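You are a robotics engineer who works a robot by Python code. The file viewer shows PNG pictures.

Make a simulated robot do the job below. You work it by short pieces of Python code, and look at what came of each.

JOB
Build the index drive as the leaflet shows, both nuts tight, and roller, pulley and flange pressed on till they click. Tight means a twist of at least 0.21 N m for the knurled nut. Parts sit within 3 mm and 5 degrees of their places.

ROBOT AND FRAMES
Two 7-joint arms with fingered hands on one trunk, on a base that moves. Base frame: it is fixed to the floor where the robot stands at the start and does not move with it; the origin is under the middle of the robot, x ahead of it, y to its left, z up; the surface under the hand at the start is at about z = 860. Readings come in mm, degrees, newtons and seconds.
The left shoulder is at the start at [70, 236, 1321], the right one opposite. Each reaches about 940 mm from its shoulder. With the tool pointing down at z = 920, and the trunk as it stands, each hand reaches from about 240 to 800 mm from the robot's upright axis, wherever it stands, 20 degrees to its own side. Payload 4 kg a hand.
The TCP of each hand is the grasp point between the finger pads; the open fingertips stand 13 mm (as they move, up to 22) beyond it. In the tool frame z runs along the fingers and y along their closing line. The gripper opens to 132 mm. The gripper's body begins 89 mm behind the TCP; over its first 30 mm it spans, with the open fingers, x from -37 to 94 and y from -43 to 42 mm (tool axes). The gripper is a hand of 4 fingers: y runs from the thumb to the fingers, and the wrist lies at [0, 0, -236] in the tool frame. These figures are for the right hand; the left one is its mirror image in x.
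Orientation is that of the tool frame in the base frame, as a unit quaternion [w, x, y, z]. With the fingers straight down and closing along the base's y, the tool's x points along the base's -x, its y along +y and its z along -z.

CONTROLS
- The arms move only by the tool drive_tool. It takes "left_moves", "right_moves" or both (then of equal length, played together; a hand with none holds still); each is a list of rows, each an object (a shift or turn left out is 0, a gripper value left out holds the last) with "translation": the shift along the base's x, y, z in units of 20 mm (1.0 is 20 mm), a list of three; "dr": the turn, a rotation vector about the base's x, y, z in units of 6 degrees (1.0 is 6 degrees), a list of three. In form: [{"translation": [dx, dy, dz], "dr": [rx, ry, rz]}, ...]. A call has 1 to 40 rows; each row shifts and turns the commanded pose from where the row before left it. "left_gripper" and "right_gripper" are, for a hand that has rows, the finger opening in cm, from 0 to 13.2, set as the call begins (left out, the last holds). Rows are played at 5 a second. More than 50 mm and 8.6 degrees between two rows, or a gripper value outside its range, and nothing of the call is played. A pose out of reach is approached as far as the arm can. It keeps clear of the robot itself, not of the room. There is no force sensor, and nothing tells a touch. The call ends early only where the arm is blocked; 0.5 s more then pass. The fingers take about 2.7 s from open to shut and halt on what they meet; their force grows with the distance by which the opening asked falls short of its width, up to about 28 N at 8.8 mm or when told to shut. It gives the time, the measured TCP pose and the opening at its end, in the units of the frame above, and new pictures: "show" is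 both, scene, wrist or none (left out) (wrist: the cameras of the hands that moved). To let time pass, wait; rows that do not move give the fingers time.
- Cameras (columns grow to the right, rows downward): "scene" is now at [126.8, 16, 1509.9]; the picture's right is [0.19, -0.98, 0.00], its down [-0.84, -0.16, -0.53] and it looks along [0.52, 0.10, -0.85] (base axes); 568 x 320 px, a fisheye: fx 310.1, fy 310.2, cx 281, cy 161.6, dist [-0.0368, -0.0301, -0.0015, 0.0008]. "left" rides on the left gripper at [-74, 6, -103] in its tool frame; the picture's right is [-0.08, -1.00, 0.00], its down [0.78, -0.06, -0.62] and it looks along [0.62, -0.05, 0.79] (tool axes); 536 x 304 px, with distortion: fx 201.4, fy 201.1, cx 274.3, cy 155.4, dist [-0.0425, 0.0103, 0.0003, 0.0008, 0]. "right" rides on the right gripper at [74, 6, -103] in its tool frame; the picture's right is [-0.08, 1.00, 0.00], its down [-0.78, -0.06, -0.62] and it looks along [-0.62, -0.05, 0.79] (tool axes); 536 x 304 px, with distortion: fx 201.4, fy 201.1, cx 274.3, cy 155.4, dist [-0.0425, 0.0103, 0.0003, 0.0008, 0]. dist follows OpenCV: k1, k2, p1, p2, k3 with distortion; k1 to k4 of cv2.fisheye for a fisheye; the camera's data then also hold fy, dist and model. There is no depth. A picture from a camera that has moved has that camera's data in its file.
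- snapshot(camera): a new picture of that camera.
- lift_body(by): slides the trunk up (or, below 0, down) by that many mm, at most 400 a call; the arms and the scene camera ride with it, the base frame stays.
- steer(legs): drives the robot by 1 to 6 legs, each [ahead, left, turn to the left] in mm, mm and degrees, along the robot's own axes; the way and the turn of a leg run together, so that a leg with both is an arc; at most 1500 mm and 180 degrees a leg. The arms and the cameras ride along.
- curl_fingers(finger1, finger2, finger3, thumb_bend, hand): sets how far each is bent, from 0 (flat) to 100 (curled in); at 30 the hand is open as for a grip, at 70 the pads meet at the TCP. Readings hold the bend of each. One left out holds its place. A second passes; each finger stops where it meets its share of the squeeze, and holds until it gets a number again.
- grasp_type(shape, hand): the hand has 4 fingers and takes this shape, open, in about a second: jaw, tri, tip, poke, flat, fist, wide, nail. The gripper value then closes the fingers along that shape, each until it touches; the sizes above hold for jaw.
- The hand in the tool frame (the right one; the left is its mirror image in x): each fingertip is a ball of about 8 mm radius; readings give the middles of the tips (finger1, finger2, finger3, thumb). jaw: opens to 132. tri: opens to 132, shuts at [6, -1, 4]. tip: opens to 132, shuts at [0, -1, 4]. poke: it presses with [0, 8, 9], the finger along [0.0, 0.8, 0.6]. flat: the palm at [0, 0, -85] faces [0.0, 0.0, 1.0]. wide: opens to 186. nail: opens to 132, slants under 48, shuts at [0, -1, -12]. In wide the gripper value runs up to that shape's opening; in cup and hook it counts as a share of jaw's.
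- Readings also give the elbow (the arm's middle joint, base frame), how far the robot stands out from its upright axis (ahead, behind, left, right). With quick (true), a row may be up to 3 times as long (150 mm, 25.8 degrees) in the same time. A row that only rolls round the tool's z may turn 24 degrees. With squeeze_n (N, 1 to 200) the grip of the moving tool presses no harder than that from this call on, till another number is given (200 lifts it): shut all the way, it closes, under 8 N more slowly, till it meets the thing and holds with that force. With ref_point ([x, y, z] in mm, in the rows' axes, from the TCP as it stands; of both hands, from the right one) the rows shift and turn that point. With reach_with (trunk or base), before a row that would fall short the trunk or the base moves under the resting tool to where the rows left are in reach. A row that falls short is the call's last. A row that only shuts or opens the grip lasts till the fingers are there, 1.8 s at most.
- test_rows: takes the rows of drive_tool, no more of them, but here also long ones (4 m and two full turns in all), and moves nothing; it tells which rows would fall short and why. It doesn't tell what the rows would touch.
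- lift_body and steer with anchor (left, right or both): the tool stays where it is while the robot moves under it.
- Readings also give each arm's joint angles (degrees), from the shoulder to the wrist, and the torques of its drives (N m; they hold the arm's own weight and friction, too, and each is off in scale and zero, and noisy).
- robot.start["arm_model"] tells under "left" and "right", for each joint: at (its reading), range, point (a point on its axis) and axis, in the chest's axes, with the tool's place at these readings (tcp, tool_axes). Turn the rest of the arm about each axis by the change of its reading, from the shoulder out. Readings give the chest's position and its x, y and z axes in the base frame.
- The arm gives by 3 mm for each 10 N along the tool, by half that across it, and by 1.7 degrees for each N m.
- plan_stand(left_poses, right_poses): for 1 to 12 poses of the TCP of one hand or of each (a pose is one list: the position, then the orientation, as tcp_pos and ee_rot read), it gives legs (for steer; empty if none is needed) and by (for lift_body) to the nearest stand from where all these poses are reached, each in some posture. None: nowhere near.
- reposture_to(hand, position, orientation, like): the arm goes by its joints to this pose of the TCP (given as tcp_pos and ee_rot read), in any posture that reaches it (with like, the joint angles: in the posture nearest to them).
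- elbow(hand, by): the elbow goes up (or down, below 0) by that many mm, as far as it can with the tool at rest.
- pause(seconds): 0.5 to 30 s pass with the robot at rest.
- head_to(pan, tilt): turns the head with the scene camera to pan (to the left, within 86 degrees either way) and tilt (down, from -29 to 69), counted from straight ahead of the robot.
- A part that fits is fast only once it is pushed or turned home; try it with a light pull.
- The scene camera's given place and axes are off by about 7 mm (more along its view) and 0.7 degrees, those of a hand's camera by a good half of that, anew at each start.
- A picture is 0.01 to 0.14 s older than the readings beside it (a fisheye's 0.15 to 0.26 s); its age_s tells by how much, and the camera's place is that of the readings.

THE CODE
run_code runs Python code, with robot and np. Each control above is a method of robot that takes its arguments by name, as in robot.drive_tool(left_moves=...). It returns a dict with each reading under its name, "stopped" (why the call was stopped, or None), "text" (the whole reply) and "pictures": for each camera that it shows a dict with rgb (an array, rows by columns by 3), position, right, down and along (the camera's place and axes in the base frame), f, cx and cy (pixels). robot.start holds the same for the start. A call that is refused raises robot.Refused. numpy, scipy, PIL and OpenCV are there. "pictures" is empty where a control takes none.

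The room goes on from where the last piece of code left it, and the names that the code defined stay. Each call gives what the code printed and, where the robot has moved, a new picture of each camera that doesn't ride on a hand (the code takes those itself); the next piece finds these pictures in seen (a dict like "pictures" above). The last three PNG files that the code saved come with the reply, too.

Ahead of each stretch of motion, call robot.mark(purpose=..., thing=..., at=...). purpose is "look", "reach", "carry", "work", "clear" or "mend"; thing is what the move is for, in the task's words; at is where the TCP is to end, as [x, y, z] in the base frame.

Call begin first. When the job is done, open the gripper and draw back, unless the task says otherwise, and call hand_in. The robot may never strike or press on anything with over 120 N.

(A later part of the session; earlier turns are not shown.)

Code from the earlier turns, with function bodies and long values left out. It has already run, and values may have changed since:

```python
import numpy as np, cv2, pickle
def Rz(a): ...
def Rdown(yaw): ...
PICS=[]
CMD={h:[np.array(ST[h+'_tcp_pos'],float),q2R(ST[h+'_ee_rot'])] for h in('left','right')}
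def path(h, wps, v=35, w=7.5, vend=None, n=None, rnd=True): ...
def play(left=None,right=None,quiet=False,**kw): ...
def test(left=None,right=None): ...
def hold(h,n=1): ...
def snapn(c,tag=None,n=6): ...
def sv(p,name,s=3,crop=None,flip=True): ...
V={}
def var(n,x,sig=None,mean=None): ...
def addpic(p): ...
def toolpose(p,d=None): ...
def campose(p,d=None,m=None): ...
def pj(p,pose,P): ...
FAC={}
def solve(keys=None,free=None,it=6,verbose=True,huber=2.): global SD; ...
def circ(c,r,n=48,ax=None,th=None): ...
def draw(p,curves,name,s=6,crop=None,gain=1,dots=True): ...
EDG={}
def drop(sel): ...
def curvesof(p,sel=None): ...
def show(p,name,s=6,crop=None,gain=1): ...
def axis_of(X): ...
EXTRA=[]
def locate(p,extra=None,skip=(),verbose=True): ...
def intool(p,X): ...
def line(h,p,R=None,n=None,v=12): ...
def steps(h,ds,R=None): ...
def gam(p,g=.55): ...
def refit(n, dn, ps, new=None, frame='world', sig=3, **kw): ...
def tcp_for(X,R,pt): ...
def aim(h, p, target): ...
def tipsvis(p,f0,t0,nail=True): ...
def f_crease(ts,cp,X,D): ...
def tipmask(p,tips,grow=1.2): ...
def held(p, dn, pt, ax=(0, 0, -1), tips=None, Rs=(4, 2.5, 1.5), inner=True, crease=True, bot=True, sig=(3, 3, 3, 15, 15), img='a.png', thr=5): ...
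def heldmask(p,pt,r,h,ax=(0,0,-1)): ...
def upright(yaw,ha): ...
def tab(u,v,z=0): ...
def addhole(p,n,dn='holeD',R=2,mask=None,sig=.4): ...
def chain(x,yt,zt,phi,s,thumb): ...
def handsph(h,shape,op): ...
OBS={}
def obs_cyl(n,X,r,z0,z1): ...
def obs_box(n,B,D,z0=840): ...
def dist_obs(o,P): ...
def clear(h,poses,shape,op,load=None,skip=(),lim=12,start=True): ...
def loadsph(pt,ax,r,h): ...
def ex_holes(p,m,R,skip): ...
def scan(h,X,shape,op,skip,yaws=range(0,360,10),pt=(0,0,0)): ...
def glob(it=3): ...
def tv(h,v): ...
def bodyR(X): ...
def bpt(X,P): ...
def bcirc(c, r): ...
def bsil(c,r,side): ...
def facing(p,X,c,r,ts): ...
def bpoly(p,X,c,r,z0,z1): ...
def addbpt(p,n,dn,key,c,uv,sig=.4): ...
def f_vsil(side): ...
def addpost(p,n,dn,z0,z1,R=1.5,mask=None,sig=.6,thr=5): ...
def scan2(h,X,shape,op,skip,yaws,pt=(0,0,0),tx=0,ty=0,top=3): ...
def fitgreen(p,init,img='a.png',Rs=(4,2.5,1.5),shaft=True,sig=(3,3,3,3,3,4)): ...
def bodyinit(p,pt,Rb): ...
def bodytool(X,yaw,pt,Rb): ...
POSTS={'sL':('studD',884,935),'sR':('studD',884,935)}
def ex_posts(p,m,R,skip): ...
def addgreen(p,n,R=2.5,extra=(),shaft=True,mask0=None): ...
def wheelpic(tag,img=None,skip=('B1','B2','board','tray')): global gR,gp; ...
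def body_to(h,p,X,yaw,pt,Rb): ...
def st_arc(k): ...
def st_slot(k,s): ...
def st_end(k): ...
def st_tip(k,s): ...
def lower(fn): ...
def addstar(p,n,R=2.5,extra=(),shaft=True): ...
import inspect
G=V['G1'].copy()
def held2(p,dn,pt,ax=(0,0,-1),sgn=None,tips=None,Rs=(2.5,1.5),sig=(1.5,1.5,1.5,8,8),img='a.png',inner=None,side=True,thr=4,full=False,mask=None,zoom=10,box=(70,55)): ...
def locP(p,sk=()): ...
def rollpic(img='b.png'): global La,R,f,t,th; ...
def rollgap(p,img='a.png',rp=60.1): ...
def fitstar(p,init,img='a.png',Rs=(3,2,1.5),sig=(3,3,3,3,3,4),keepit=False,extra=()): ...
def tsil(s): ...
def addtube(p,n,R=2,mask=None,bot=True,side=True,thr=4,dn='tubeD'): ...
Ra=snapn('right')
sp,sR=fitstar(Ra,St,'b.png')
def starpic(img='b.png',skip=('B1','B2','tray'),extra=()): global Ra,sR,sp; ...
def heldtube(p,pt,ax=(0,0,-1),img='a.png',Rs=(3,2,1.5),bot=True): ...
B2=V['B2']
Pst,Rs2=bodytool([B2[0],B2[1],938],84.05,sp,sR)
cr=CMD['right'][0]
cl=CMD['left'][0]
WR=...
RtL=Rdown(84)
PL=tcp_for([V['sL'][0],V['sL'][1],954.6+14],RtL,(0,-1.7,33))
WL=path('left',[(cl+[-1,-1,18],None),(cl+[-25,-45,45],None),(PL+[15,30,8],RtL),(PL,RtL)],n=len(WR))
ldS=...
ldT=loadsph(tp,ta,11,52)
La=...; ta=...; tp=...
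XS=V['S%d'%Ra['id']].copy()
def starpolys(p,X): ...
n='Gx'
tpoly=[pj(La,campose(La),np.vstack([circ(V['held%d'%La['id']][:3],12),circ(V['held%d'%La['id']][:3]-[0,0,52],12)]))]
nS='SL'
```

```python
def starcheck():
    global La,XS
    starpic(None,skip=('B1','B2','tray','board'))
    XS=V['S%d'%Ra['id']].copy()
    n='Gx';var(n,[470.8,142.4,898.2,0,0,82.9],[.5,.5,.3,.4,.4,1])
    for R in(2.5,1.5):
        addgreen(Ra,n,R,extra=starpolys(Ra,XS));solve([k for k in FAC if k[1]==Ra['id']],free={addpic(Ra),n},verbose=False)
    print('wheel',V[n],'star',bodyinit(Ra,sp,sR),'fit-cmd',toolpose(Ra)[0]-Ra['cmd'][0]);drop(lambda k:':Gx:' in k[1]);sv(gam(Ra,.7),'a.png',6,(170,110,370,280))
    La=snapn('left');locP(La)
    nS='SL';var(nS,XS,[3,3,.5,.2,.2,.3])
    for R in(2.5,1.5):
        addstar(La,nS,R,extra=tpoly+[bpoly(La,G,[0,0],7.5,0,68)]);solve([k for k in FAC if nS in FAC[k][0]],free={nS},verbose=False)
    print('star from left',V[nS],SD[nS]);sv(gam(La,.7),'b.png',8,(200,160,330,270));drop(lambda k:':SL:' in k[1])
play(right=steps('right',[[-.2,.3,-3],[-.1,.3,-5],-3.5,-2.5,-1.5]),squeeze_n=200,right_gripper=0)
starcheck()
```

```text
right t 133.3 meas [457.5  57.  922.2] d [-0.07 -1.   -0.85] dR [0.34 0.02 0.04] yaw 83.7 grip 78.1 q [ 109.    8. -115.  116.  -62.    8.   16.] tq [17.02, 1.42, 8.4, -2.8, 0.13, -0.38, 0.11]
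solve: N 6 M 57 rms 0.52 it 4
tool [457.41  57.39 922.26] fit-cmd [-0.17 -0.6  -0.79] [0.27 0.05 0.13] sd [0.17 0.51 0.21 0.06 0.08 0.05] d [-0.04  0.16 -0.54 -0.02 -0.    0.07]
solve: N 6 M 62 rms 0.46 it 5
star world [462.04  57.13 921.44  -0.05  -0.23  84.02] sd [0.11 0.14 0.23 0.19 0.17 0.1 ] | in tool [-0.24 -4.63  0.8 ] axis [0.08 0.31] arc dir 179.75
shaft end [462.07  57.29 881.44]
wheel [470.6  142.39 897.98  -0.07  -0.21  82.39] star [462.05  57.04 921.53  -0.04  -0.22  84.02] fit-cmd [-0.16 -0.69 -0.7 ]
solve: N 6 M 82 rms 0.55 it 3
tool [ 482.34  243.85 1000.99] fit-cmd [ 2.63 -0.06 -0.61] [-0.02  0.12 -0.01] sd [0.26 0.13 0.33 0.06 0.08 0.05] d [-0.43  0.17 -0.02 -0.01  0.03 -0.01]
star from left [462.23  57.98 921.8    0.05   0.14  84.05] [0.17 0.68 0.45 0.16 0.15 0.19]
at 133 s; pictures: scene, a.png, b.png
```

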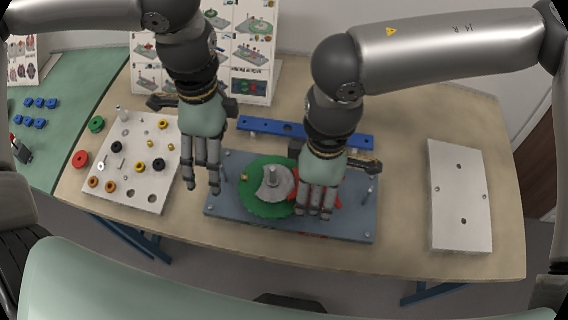

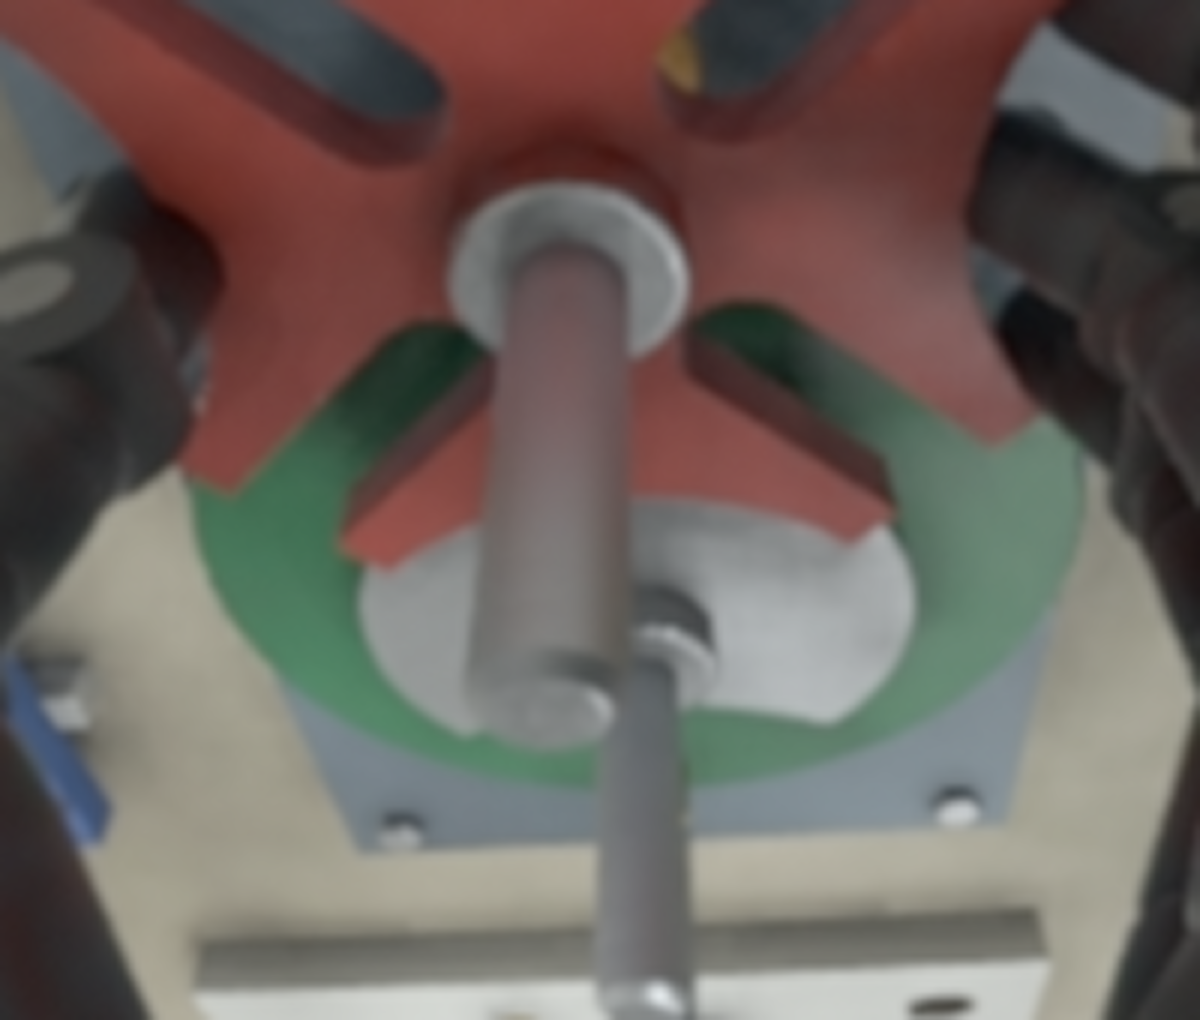

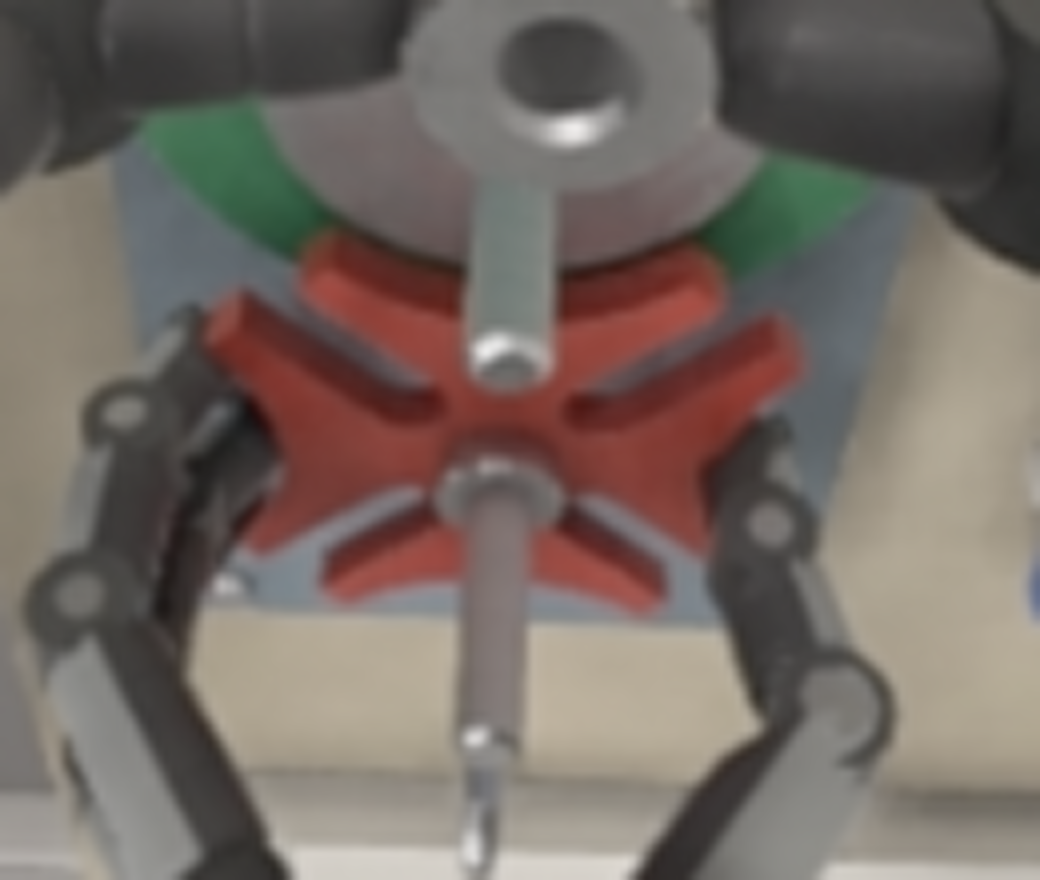

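```python
play(right=steps('right',[-1,-1.5,-2.5,-3,-2.5,-1.5]))
starcheck()
```

```text
right t 135.0 meas [457.2  57.4 911. ] d [-0.37 -0.6  -0.05] dR [ 0.26 -0.06  0.04] yaw 83.7 grip 78.1 q [ 108.    8. -116.  115.  -62.    7.   15.] tq [16.94, 2.65, 7.87, -3.0, 0.24, -0.33, 0.05]
solve: N 6 M 56 rms 0.51 it 3
tool [457.19  58.18 911.06] fit-cmd [-0.38  0.19  0.01] [ 0.21 -0.02  0.13] sd [0.17 0.52 0.19 0.06 0.08 0.05] d [-0.44 -0.19 -0.36 -0.02  0.03  0.12]
solve: N 6 M 48 rms 0.63 it 6
star world [461.7   57.74 910.6   -0.03  -0.51  83.94] sd [0.16 0.19 0.3  0.22 0.19 0.15] | in tool [-0.05 -4.53  0.45] axis [0.41 0.17] arc dir 179.82
shaft end [461.72  58.09 870.6 ]
wheel [470.46 142.5  898.03  -0.15  -0.27  82.08] star [461.69  57.59 910.66  -0.01  -0.51  83.94] fit-cmd [-0.39  0.04  0.08]
solve: N 6 M 85 rms 0.52 it 4
tool [ 482.28  243.79 1001.06] fit-cmd [ 2.57 -0.12 -0.54] [-0.01  0.11 -0.09] sd [0.26 0.13 0.32 0.06 0.08 0.05] d [-0.5   0.11  0.06  0.    0.01 -0.08]
star from left [461.62  57.87 910.64   0.03  -0.43  83.92] [0.22 0.71 0.46 0.17 0.19 0.22]
at 135 s; pictures: scene, a.png, b.png
```

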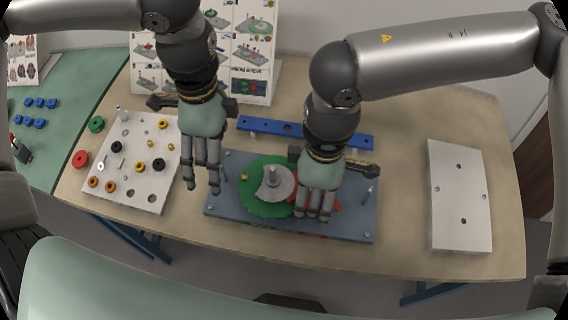

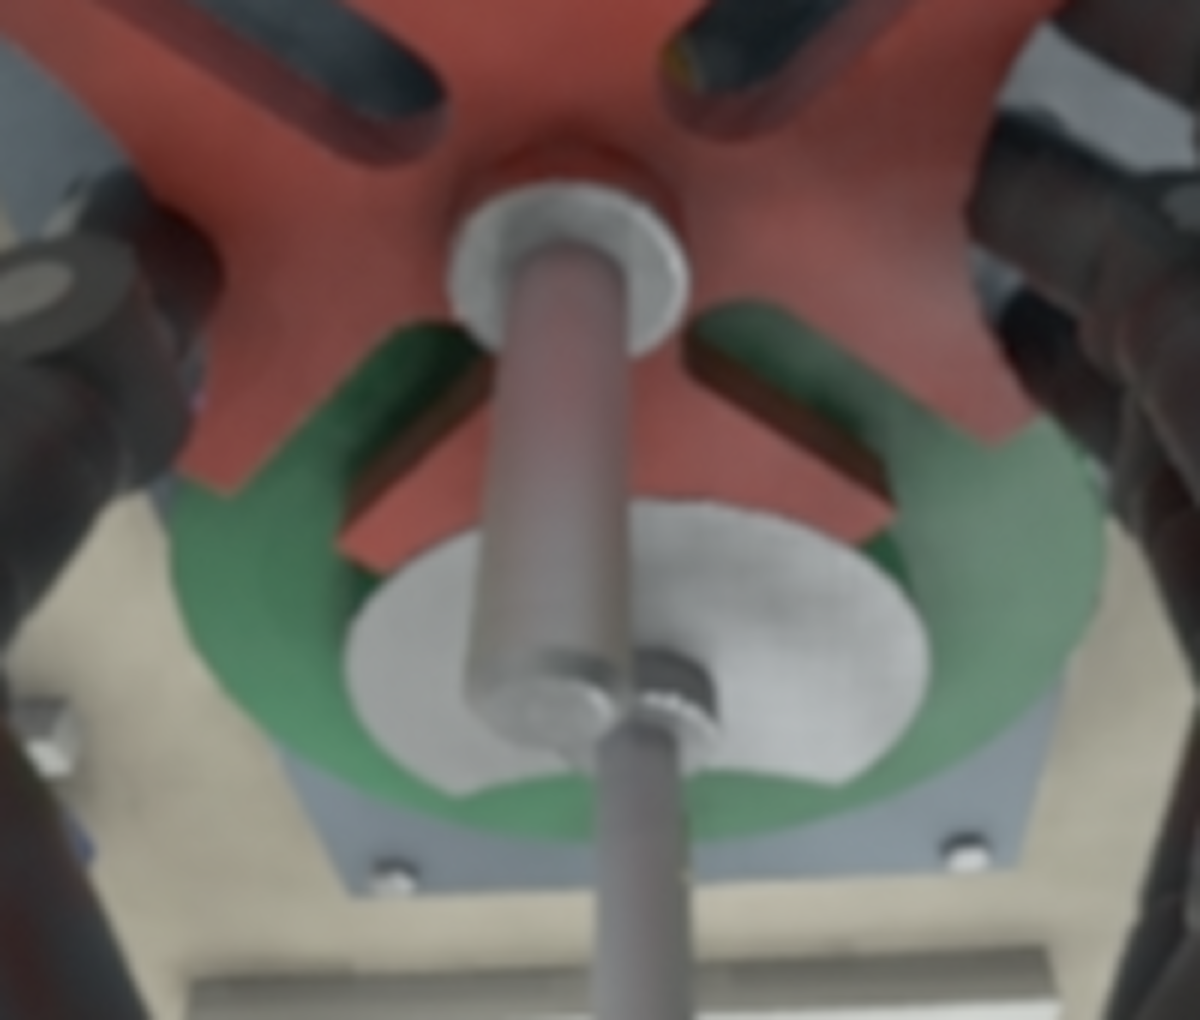

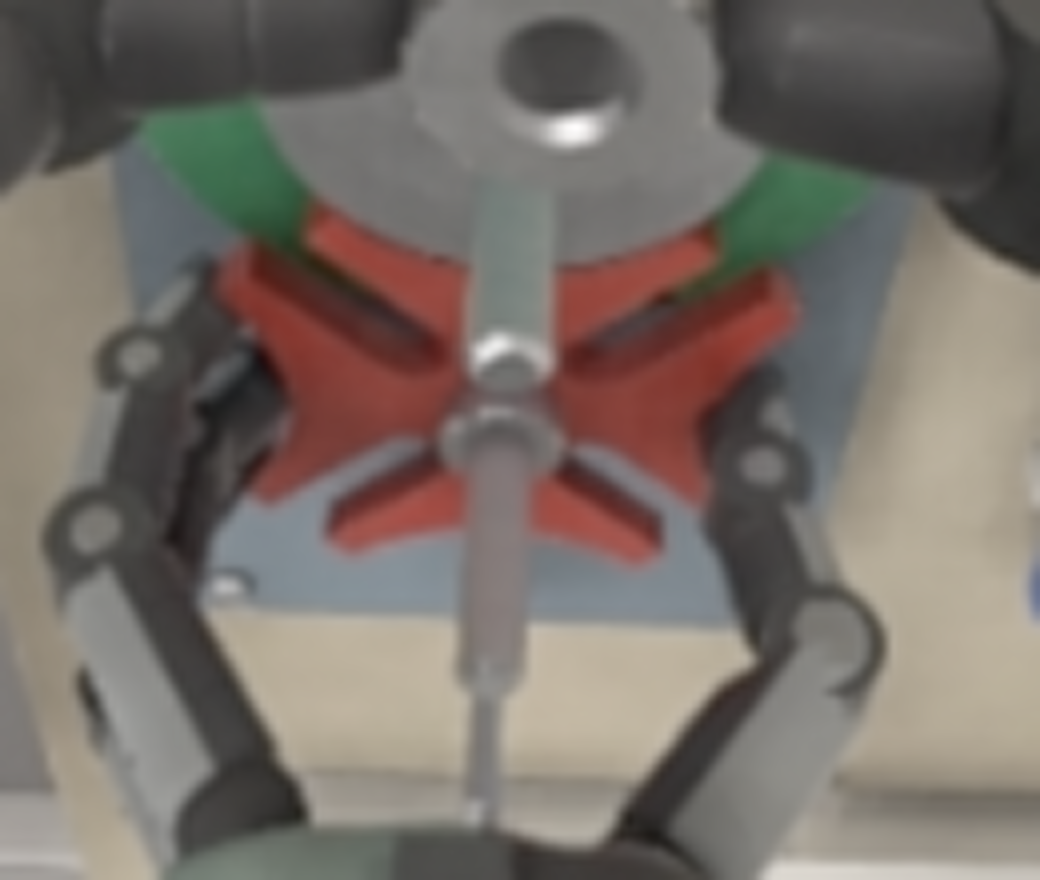

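```python
cands=[p for p in PICS if p['cam']=='left' and 'cmd' in p and np.linalg.norm(p['tcp'][:2]-[632,505])<15]
print([(p['id'],p['tcp'],p['grip']) for p in cands])
p0=cands[1];x0=intool(p0,V['tubeB']);a0=toolpose(p0)[1].T@[0,0,1.];print('true',x0,np.degrees(a0[:2]),x0-a0*52.2)
q0,b0=heldtube(p0,x0,img=None)
TB=((x0-a0*52.2)-(q0-b0*52.2),a0-b0);print('bias',TB)
tp,ta=heldtube(La,(-0.3,-1.5,-19.7),img=None)
tb=tp-ta*52.2+TB[0];tax=ta+TB[1];print(tb,np.degrees(tax[:2]),'stud in tool',intool(La,V['sL']))
```

```text
[(76, array([632.5, 504. , 938.9]), 30.3), (78, array([631.5, 503.5, 907.7]), 30.3), (80, array([631.3, 503.8, 907.6]), 16.6), (83, array([633.1, 504.2, 943.4]), 16.3)]
true [ -0.51   0.58 -19.72] [0.21 0.06] [-0.71  0.53 32.48]
solve: N 5 M 87 rms 0.50 it 4
tube top in tool [  1.35   0.68 -18.26] axis tool deg [1.92 0.08] bottom [-0.4   0.61 33.91] | world [631.76 503.13 925.81  -0.32  -1.68] bottom [632.06 504.66 873.63] sd [0.08 0.28 0.33 0.22 0.25]
bias (array([-0.3 , -0.08, -1.43]), array([-0.03, -0.  , -0.  ]))
solve: N 5 M 67 rms 0.56 it 4
tube top in tool [  1.23  -1.35 -18.91] axis tool deg [0.5  0.62] bottom [ 0.77 -1.91 33.28] | world [ 483.53  242.42 1019.97   -0.56   -0.43] bottom [484.04 242.81 967.78] sd [0.1  0.39 0.49 0.22 0.29]
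[ 0.47 -1.99 31.85] [-1.21  0.6 ] stud in tool [ 0.14  0.78 46.49]
at 135 s; pictures: none, as the robot has not moved
```

```python
robot.mark(purpose='clear',thing='red star',at=[457.5,58,985])
play(right=steps('right',[-1,0,0,0,0]),right_gripper=10.8)
tax=np.array([np.radians(-.7),np.radians(.6),-1]);tb=np.array([0.3,-1.95,32.3])
RtL=upright(84,tax)
sL=V['sL']
tL=aim('left',La,tcp_for([sL[0],sL[1],954.6+2.5],RtL,tb))
cr=CMD['right'][0]
obs_cyl('rshaft',V['B2'],6,880,965.5);obs_cyl('rdisc',V['B2'],60,900,910.6)
WR=path('right',[(cr+[0,0,75],None),([490,-60,1010],None),([540,-240,1010],None)],v=35)
clear('right',WR,'jaw',108,skip=('rdisc',))
WL=line('left',tL,RtL,n=5)
robot.mark(purpose='carry',thing='spacer tube',at=[sL[0],sL[1],911])
if test(WL,WR):
    play(left=hold('left',len(WR)-5)+WL,right=WR)
    La=snapn('left');locP(La);tp,ta=heldtube(La,(-0.3,-1.5,-19.7));print(tp-ta*52.2+TB[0],'stud in tool',intool(La,V['sL']));sv(gam(La,.7),'c.png',3)
```

```text
right t 136.5 meas [457.7  56.8 909.7] d [ 0.13 -1.2  -0.35] dR [ 0.26 -0.06  0.04] yaw 83.7 grip 108.2 q [ 108.    8. -116.  115.  -62.    7.   15.] tq [16.19, 2.23, 7.16, -2.4, 0.2, -0.33, 0.05]
clearance {'gdisc': (np.float64(11.6), 0, [-23.0, 62.0, 5.0])}
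every row is in reach
left t 140.3 meas [479.2 244.1 990.3] d [1.98 0.18 0.34] dR [-0.32  0.18  0.  ] yaw 84.0 grip 16.3 q [ 120.   42. -117.  131.  -71.   13.   -4.] tq [13.4, -3.2, 9.49, -2.76, -0.17, -0.05, 0.1]
right t 140.3 meas [ 539.2 -240.9 1010.9] d [-0.8 -0.9  0.9] dR [ 0.1   0.11 -0.28] yaw 83.4 grip 108.4 q [ 125.   46. -128.  108.  -72.   19.  -32.] tq [15.8, -4.09, 7.17, -4.26, 0.16, -0.27, 0.04]
solve: N 6 M 94 rms 0.43 it 4
tool [478.93 243.92 990.57] fit-cmd [ 1.71 -0.    0.61] [-0.28  0.1  -0.04] sd [0.2  0.13 0.32 0.06 0.08 0.05] d [ 0.3   0.17  0.1   0.02 -0.03 -0.05]
solve: N 5 M 68 rms 0.51 it 4
tube top in tool [  1.3   -1.5  -18.79] axis tool deg [0.64 0.44] bottom [ 0.72 -1.9  33.41] | world [ 480.49  242.31 1009.33    0.11   -1.07] bottom [480.39 243.29 957.14] sd [0.11 0.35 0.42 0.23 0.27]
[ 0.41 -1.98 31.97] stud in tool [ 0.19 -2.9  35.96]
at 140 s; pictures: scene, a.png, c.png
```

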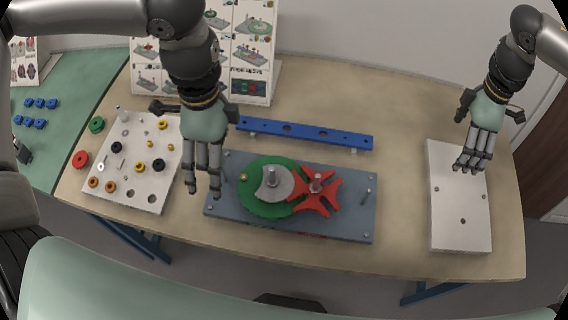

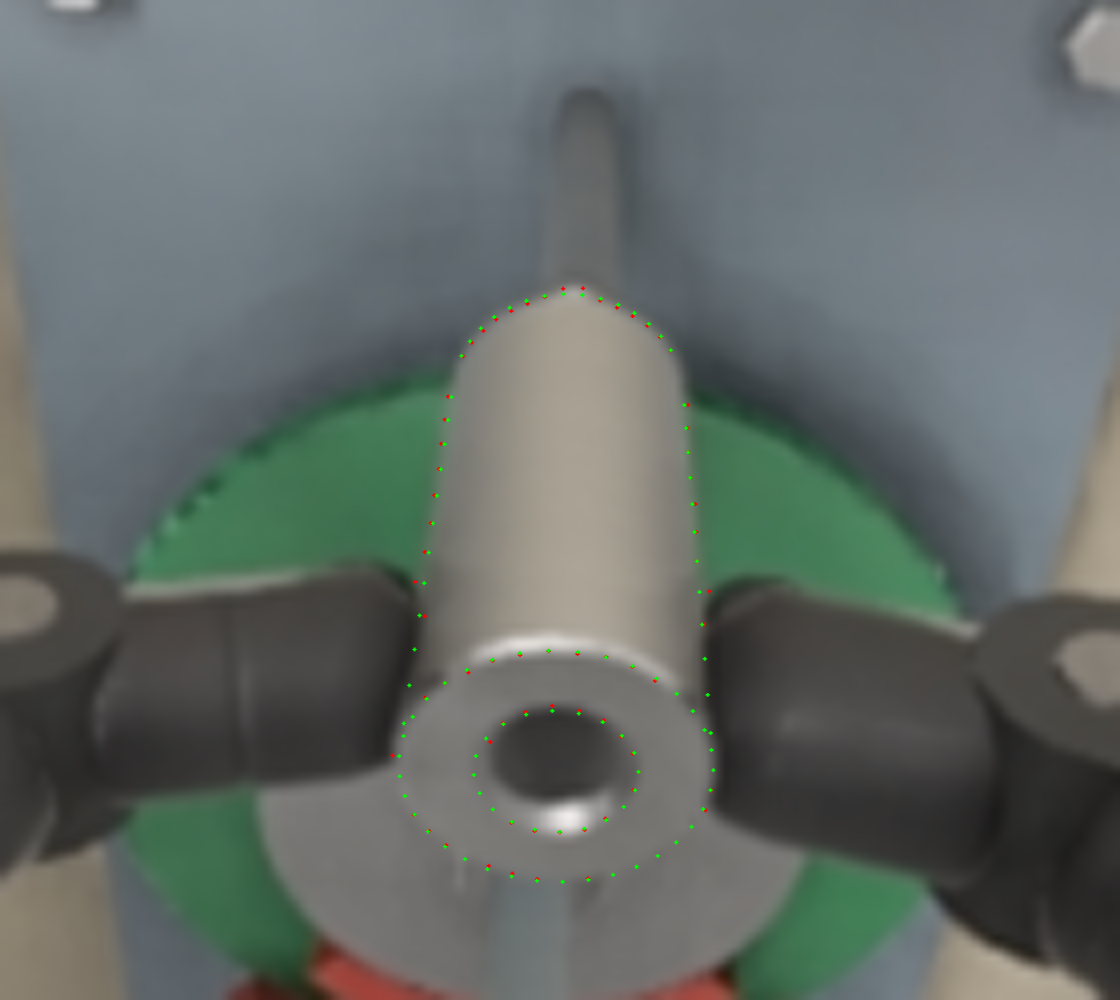

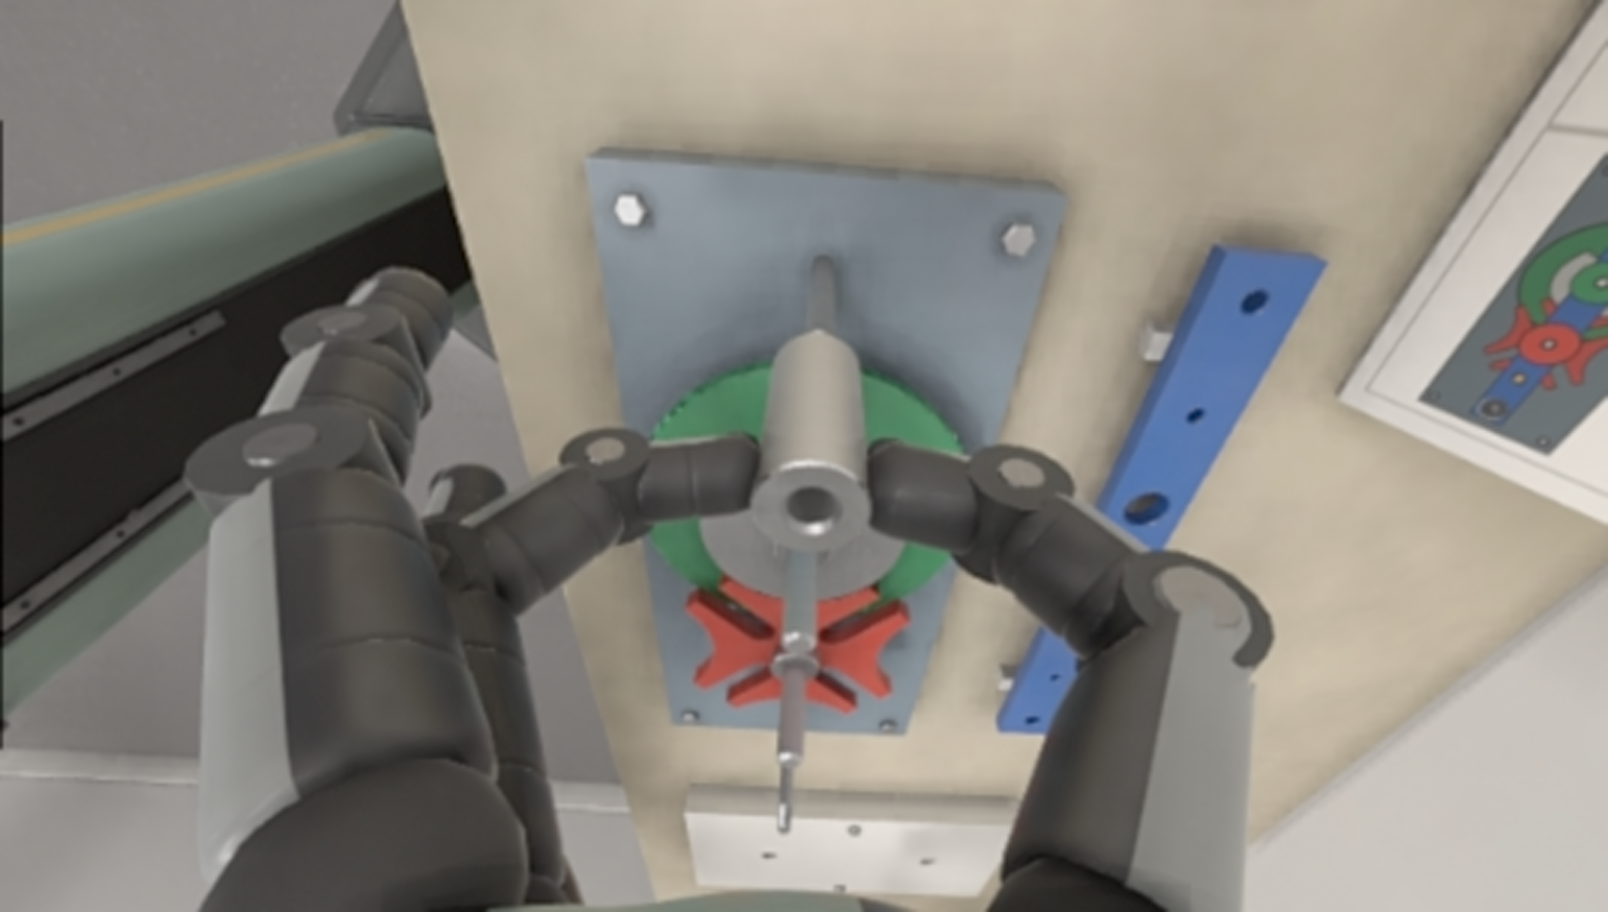

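```python
d=tv('left',[-0.2,-0.9,0])
play(left=steps('left',[d+[0,0,-1],-2,-2,-3,-4,-4]))
La=snapn('left');locP(La);tp,ta=heldtube(La,(-0.3,-1.5,-19.7));print(tp-ta*52.2+TB[0],'stud in tool',intool(La,V['sL']))
```

```text
left t 141.9 meas [479.7 243.9 975.2] d [ 1.56 -0.13  1.25] dR [-0.32  0.18  0.  ] yaw 84.0 grip 16.2 q [ 119.   41. -119.  131.  -70.   11.   -4.] tq [13.75, -2.98, 9.54, -2.1, -0.2, -0.08, 0.12]
solve: N 6 M 86 rms 0.43 it 3
tool [479.93 243.38 974.51] fit-cmd [ 1.79 -0.65  0.57] [-0.33  0.22  0.02] sd [0.2  0.12 0.3  0.05 0.08 0.05] d [ 0.21  0.18 -0.4  -0.03  0.03  0.02]
solve: N 5 M 72 rms 0.54 it 5
tube top in tool [  1.42  -1.45 -18.69] axis tool deg [0.73 0.56] bottom [ 0.75 -1.96 33.51] | world [481.47 241.68 993.17   0.11  -1.1 ] bottom [481.36 242.68 940.98] sd [0.1  0.33 0.38 0.22 0.26]
[ 0.45 -2.04 32.07] stud in tool [-0.38 -1.7  19.92]
at 142 s; pictures: scene, a.png
```

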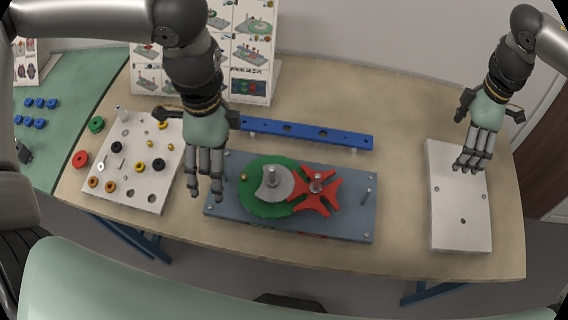

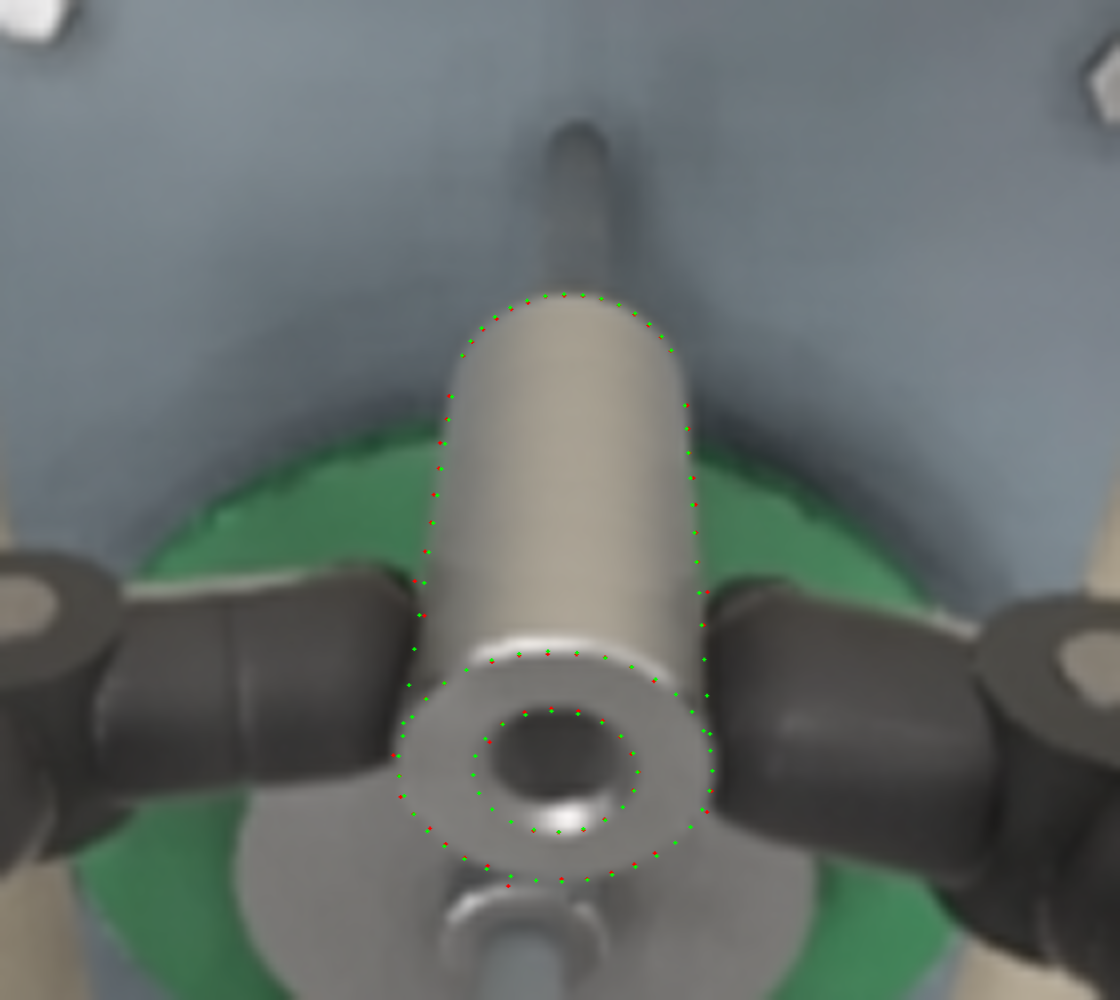

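```python
d=tv('left',[-0.3,0.1,0])
play(left=steps('left',[d+[0,0,-5],-10,-14,-14,-11,-6,-3]))
La=snapn('left');locP(La);tp,ta=heldtube(La,(-0.3,-1.5,-19.7));print(tp-ta*52.2+TB[0],'stud in tool',intool(La,V['sL']))
scan2('left',[638.3,564.3,907.5],'nail',32,['tubeA'],range(64,125,10),top=3)
```

```text
left t 143.6 meas [479.  242.9 911.8] d [ 0.93 -1.44  0.85] dR [-0.32  0.18  0.  ] yaw 84.0 grip 16.2 q [ 110.   40. -122.  128.  -66.    2.   -6.] tq [13.82, -3.05, 9.9, -1.26, -0.13, 0.02, 0.14]
solve: N 6 M 56 rms 0.57 it 4
tool [479.95 244.06 911.37] fit-cmd [ 1.88 -0.27  0.41] [-0.26  0.15  0.04] sd [0.17 0.2  0.2  0.04 0.08 0.04] d [ 0.44  0.64 -0.48  0.08 -0.04  0.05]
solve: N 5 M 59 rms 0.77 it 5
tube top in tool [ -1.65  -1.41 -21.14] axis tool deg [1.06 0.69] bottom [-2.61 -2.03 31.05] | world [481.77 245.37 932.5   -0.12  -1.48] bottom [481.88 246.72 880.32] sd [0.11 0.33 0.38 0.28 0.31]
[-2.91 -2.11 29.61] stud in tool [ -0.14  -0.93 -43.23]
64 [('29.9', 'nutA', [23.0, 101.0, -11.0]), ('32.8', 'rail2', [23.0, 101.0, -11.0]), ('34.5', 'tray', [0.0, -26.0, -12.0])]
74 [('21.4', 'nutA', [23.0, 101.0, -11.0]), ('31.5', 'rail2', [23.0, 101.0, -11.0]), ('34.5', 'tray', [0.0, -26.0, -12.0])]
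84 [('20.1', 'nutA', [23.0, 101.0, -11.0]), ('34.5', 'tray', [0.0, -26.0, -12.0]), ('36.5', 'rail2', [23.0, 101.0, -11.0])]
94 [('20.1', 'nutA', [23.0, 101.0, -11.0]), ('31.5', 'rail2', [-23.0, 101.0, -11.0]), ('34.5', 'tray', [0.0, -26.0, -12.0])]
104 [('20.1', 'nutA', [-23.0, 101.0, -11.0]), ('32.7', 'rail2', [-23.0, 101.0, -11.0]), ('34.5', 'tray', [0.0, -26.0, -12.0])]
114 [('20.1', 'nutA', [-23.0, 101.0, -11.0]), ('34.5', 'tray', [0.0, -26.0, -12.0]), ('36.7', 'washA', [0.0, 24.0, -11.0])]
124 [('20.5', 'nutA', [-23.0, 101.0, -11.0]), ('29.1', 'oil2', [23.0, 101.0, -11.0]), ('34.5', 'tray', [0.0, -26.0, -12.0])]
at 144 s; pictures: scene, a.png
```

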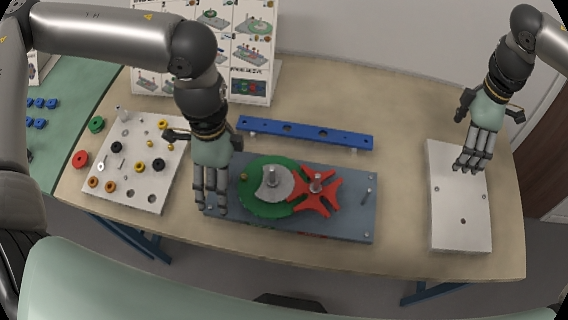

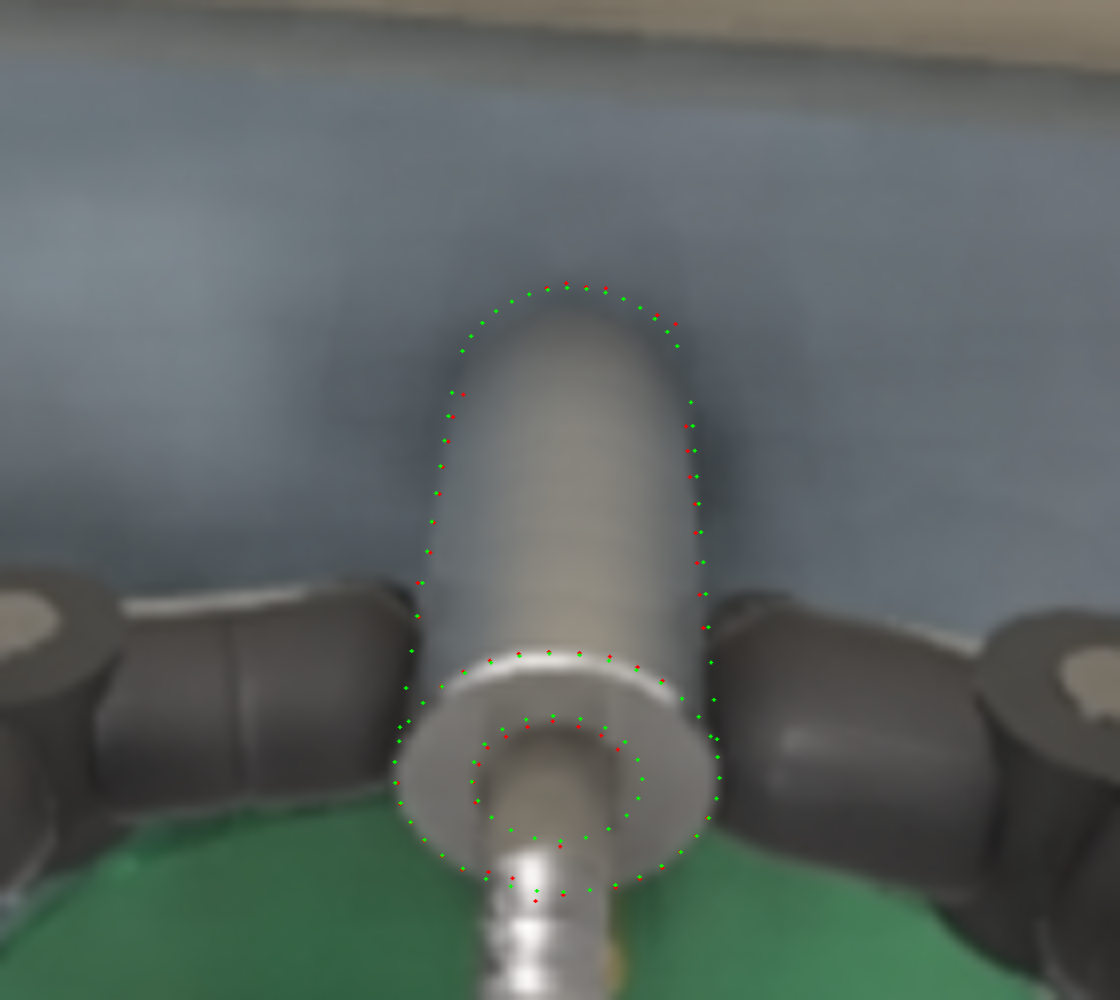

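```python
obs_cyl('tubeL',sL,11,879,931.4)
XA=np.array([638.3,564.3,927.2]);R84=Rdown(84)
robot.mark(purpose='reach',thing='second spacer tube',at=[XA[0],XA[1],908])
cl=CMD['left'][0]
W=hold('left',3)+path('left',[(cl+[0,0,55],None),([500,300,978],R84),([625,540,972],None),([XA[0]-1.5,XA[1]+.3,950],None),([XA[0]-1.5,XA[1]+.3,936],None)],v=38)
clear('left',W,'nail',32,skip=('tubeL',))
if test(W):
    play(left=W,left_gripper=3.2,squeeze_n=14)
    La=snapn('left');addpic(La);locate(La)
    var('tubeA',XA,[3,3,.1])
    for R in(3,1.5): addtube(La,'tubeA',R);solve([k for k in FAC if 'tubeA' in FAC[k][0]],free={'tubeA'})
    print(V['tubeA'],intool(La,V['tubeA']));show(gam(La,.8),'a.png',3);drop(lambda k:':tubeA:' in k[1])
```

```text
clearance {'studL': (np.float64(9.3), 0.3, [0.0, -26.0, -12.0])}
every row is in reach
left t 148.7 meas [639.3 564.1 935.9] d [ 2.5 -0.5 -0.1] dR [-0.14  0.33 -0.  ] yaw 84.0 grip 32.9 q [ 117.   61. -134.   80.  -72.   16.  -73.] tq [13.85, -10.54, 10.67, -3.17, -0.09, -0.13, 0.17]
solve: N 6 M 213 rms 0.49 it 4
tool [638.97 565.15 936.71] fit-cmd [2.17 0.55 0.71] [-0.14  0.31 -0.03] sd [0.12 0.1  0.15 0.04 0.05 0.03] d [ 0.25  0.38  0.27 -0.01  0.07 -0.05]
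solve: N 3 M 90 rms 0.79 it 5
solve: N 3 M 87 rms 0.71 it 5
[638.38 564.42 927.17] [0.75 0.47 9.54]
at 149 s; pictures: scene, a.png
```

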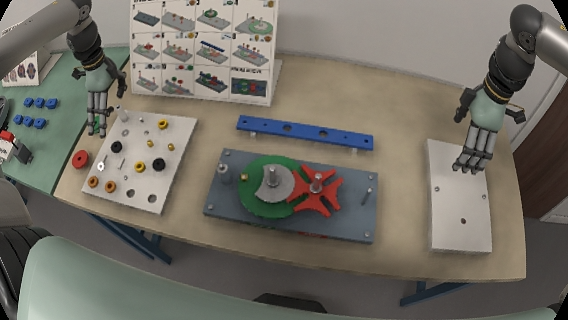

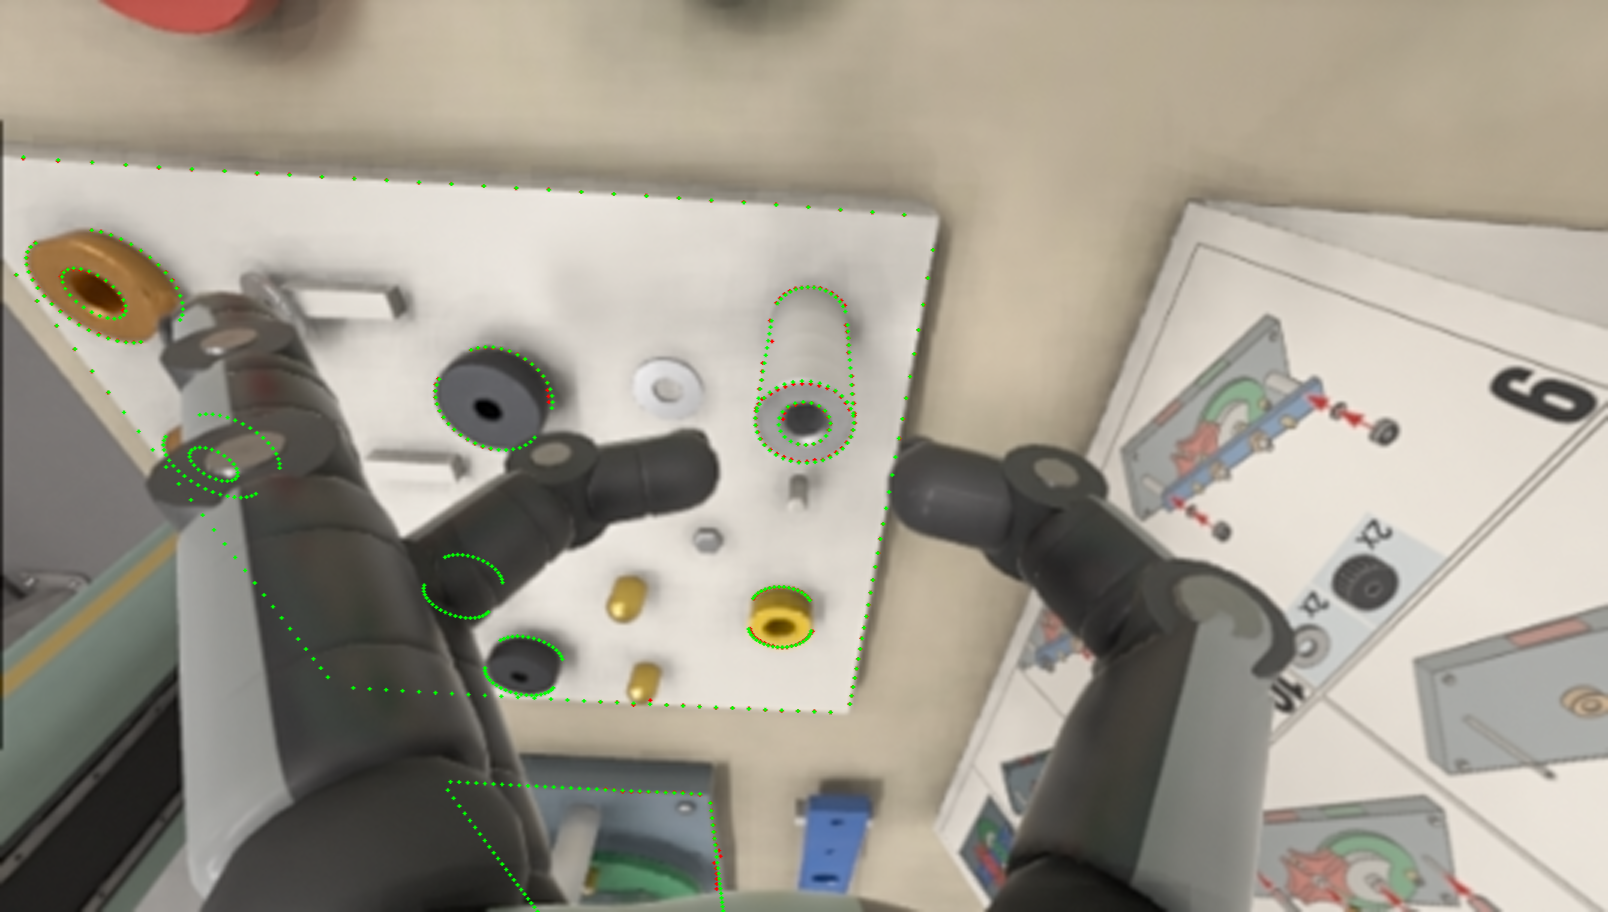

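```python
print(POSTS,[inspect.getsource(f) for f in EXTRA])
tL=aim('left',La,tcp_for(V['tubeA'],R84,[-0.2,-0.9,-19.7]))
play(left=line('left',tL,n=4))
La=snapn('left');addpic(La);locate(La,skip=('sL',));x=intool(La,V['tubeA']);print(x)
d=tv('left',[x[0],x[1]+1.0,0]);d=d if np.linalg.norm(d)>.5 else 0*d
robot.mark(purpose='carry',thing='second spacer tube',at=[451.4,-44.5,911])
play(left=steps('left',[d]+[0]*7+[1,3,6,8,8,6,3]),left_gripper=0,squeeze_n=14)
La=snapn('left');addpic(La);locate(La,skip=('sL',));tp,ta=heldtube(La,(-0.3,-1.5,-19.7))
```

```text
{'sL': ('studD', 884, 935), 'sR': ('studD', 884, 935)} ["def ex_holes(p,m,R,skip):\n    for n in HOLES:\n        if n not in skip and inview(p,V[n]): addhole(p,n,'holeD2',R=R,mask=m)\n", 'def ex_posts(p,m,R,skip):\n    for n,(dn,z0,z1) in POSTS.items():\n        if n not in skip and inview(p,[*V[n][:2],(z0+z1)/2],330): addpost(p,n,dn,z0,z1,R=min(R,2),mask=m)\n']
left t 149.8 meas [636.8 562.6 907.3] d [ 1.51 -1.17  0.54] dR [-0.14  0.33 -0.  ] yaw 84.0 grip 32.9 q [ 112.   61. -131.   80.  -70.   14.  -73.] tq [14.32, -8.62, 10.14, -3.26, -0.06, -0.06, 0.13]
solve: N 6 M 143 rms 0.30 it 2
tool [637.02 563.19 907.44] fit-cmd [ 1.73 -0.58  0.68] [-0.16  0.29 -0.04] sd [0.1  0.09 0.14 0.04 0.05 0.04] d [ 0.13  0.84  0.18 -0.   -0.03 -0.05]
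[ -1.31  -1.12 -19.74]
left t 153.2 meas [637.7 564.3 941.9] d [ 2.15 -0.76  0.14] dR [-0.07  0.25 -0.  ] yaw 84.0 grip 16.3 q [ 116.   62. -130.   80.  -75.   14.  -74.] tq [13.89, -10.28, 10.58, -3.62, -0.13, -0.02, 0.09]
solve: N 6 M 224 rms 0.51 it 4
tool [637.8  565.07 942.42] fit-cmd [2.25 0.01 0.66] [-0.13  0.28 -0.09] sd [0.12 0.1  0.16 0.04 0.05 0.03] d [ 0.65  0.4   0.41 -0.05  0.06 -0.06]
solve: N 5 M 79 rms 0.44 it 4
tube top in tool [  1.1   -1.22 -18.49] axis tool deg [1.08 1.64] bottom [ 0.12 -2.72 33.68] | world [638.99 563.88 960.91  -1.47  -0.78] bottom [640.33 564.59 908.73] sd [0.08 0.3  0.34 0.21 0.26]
at 153 s; pictures: scene, a.png
```

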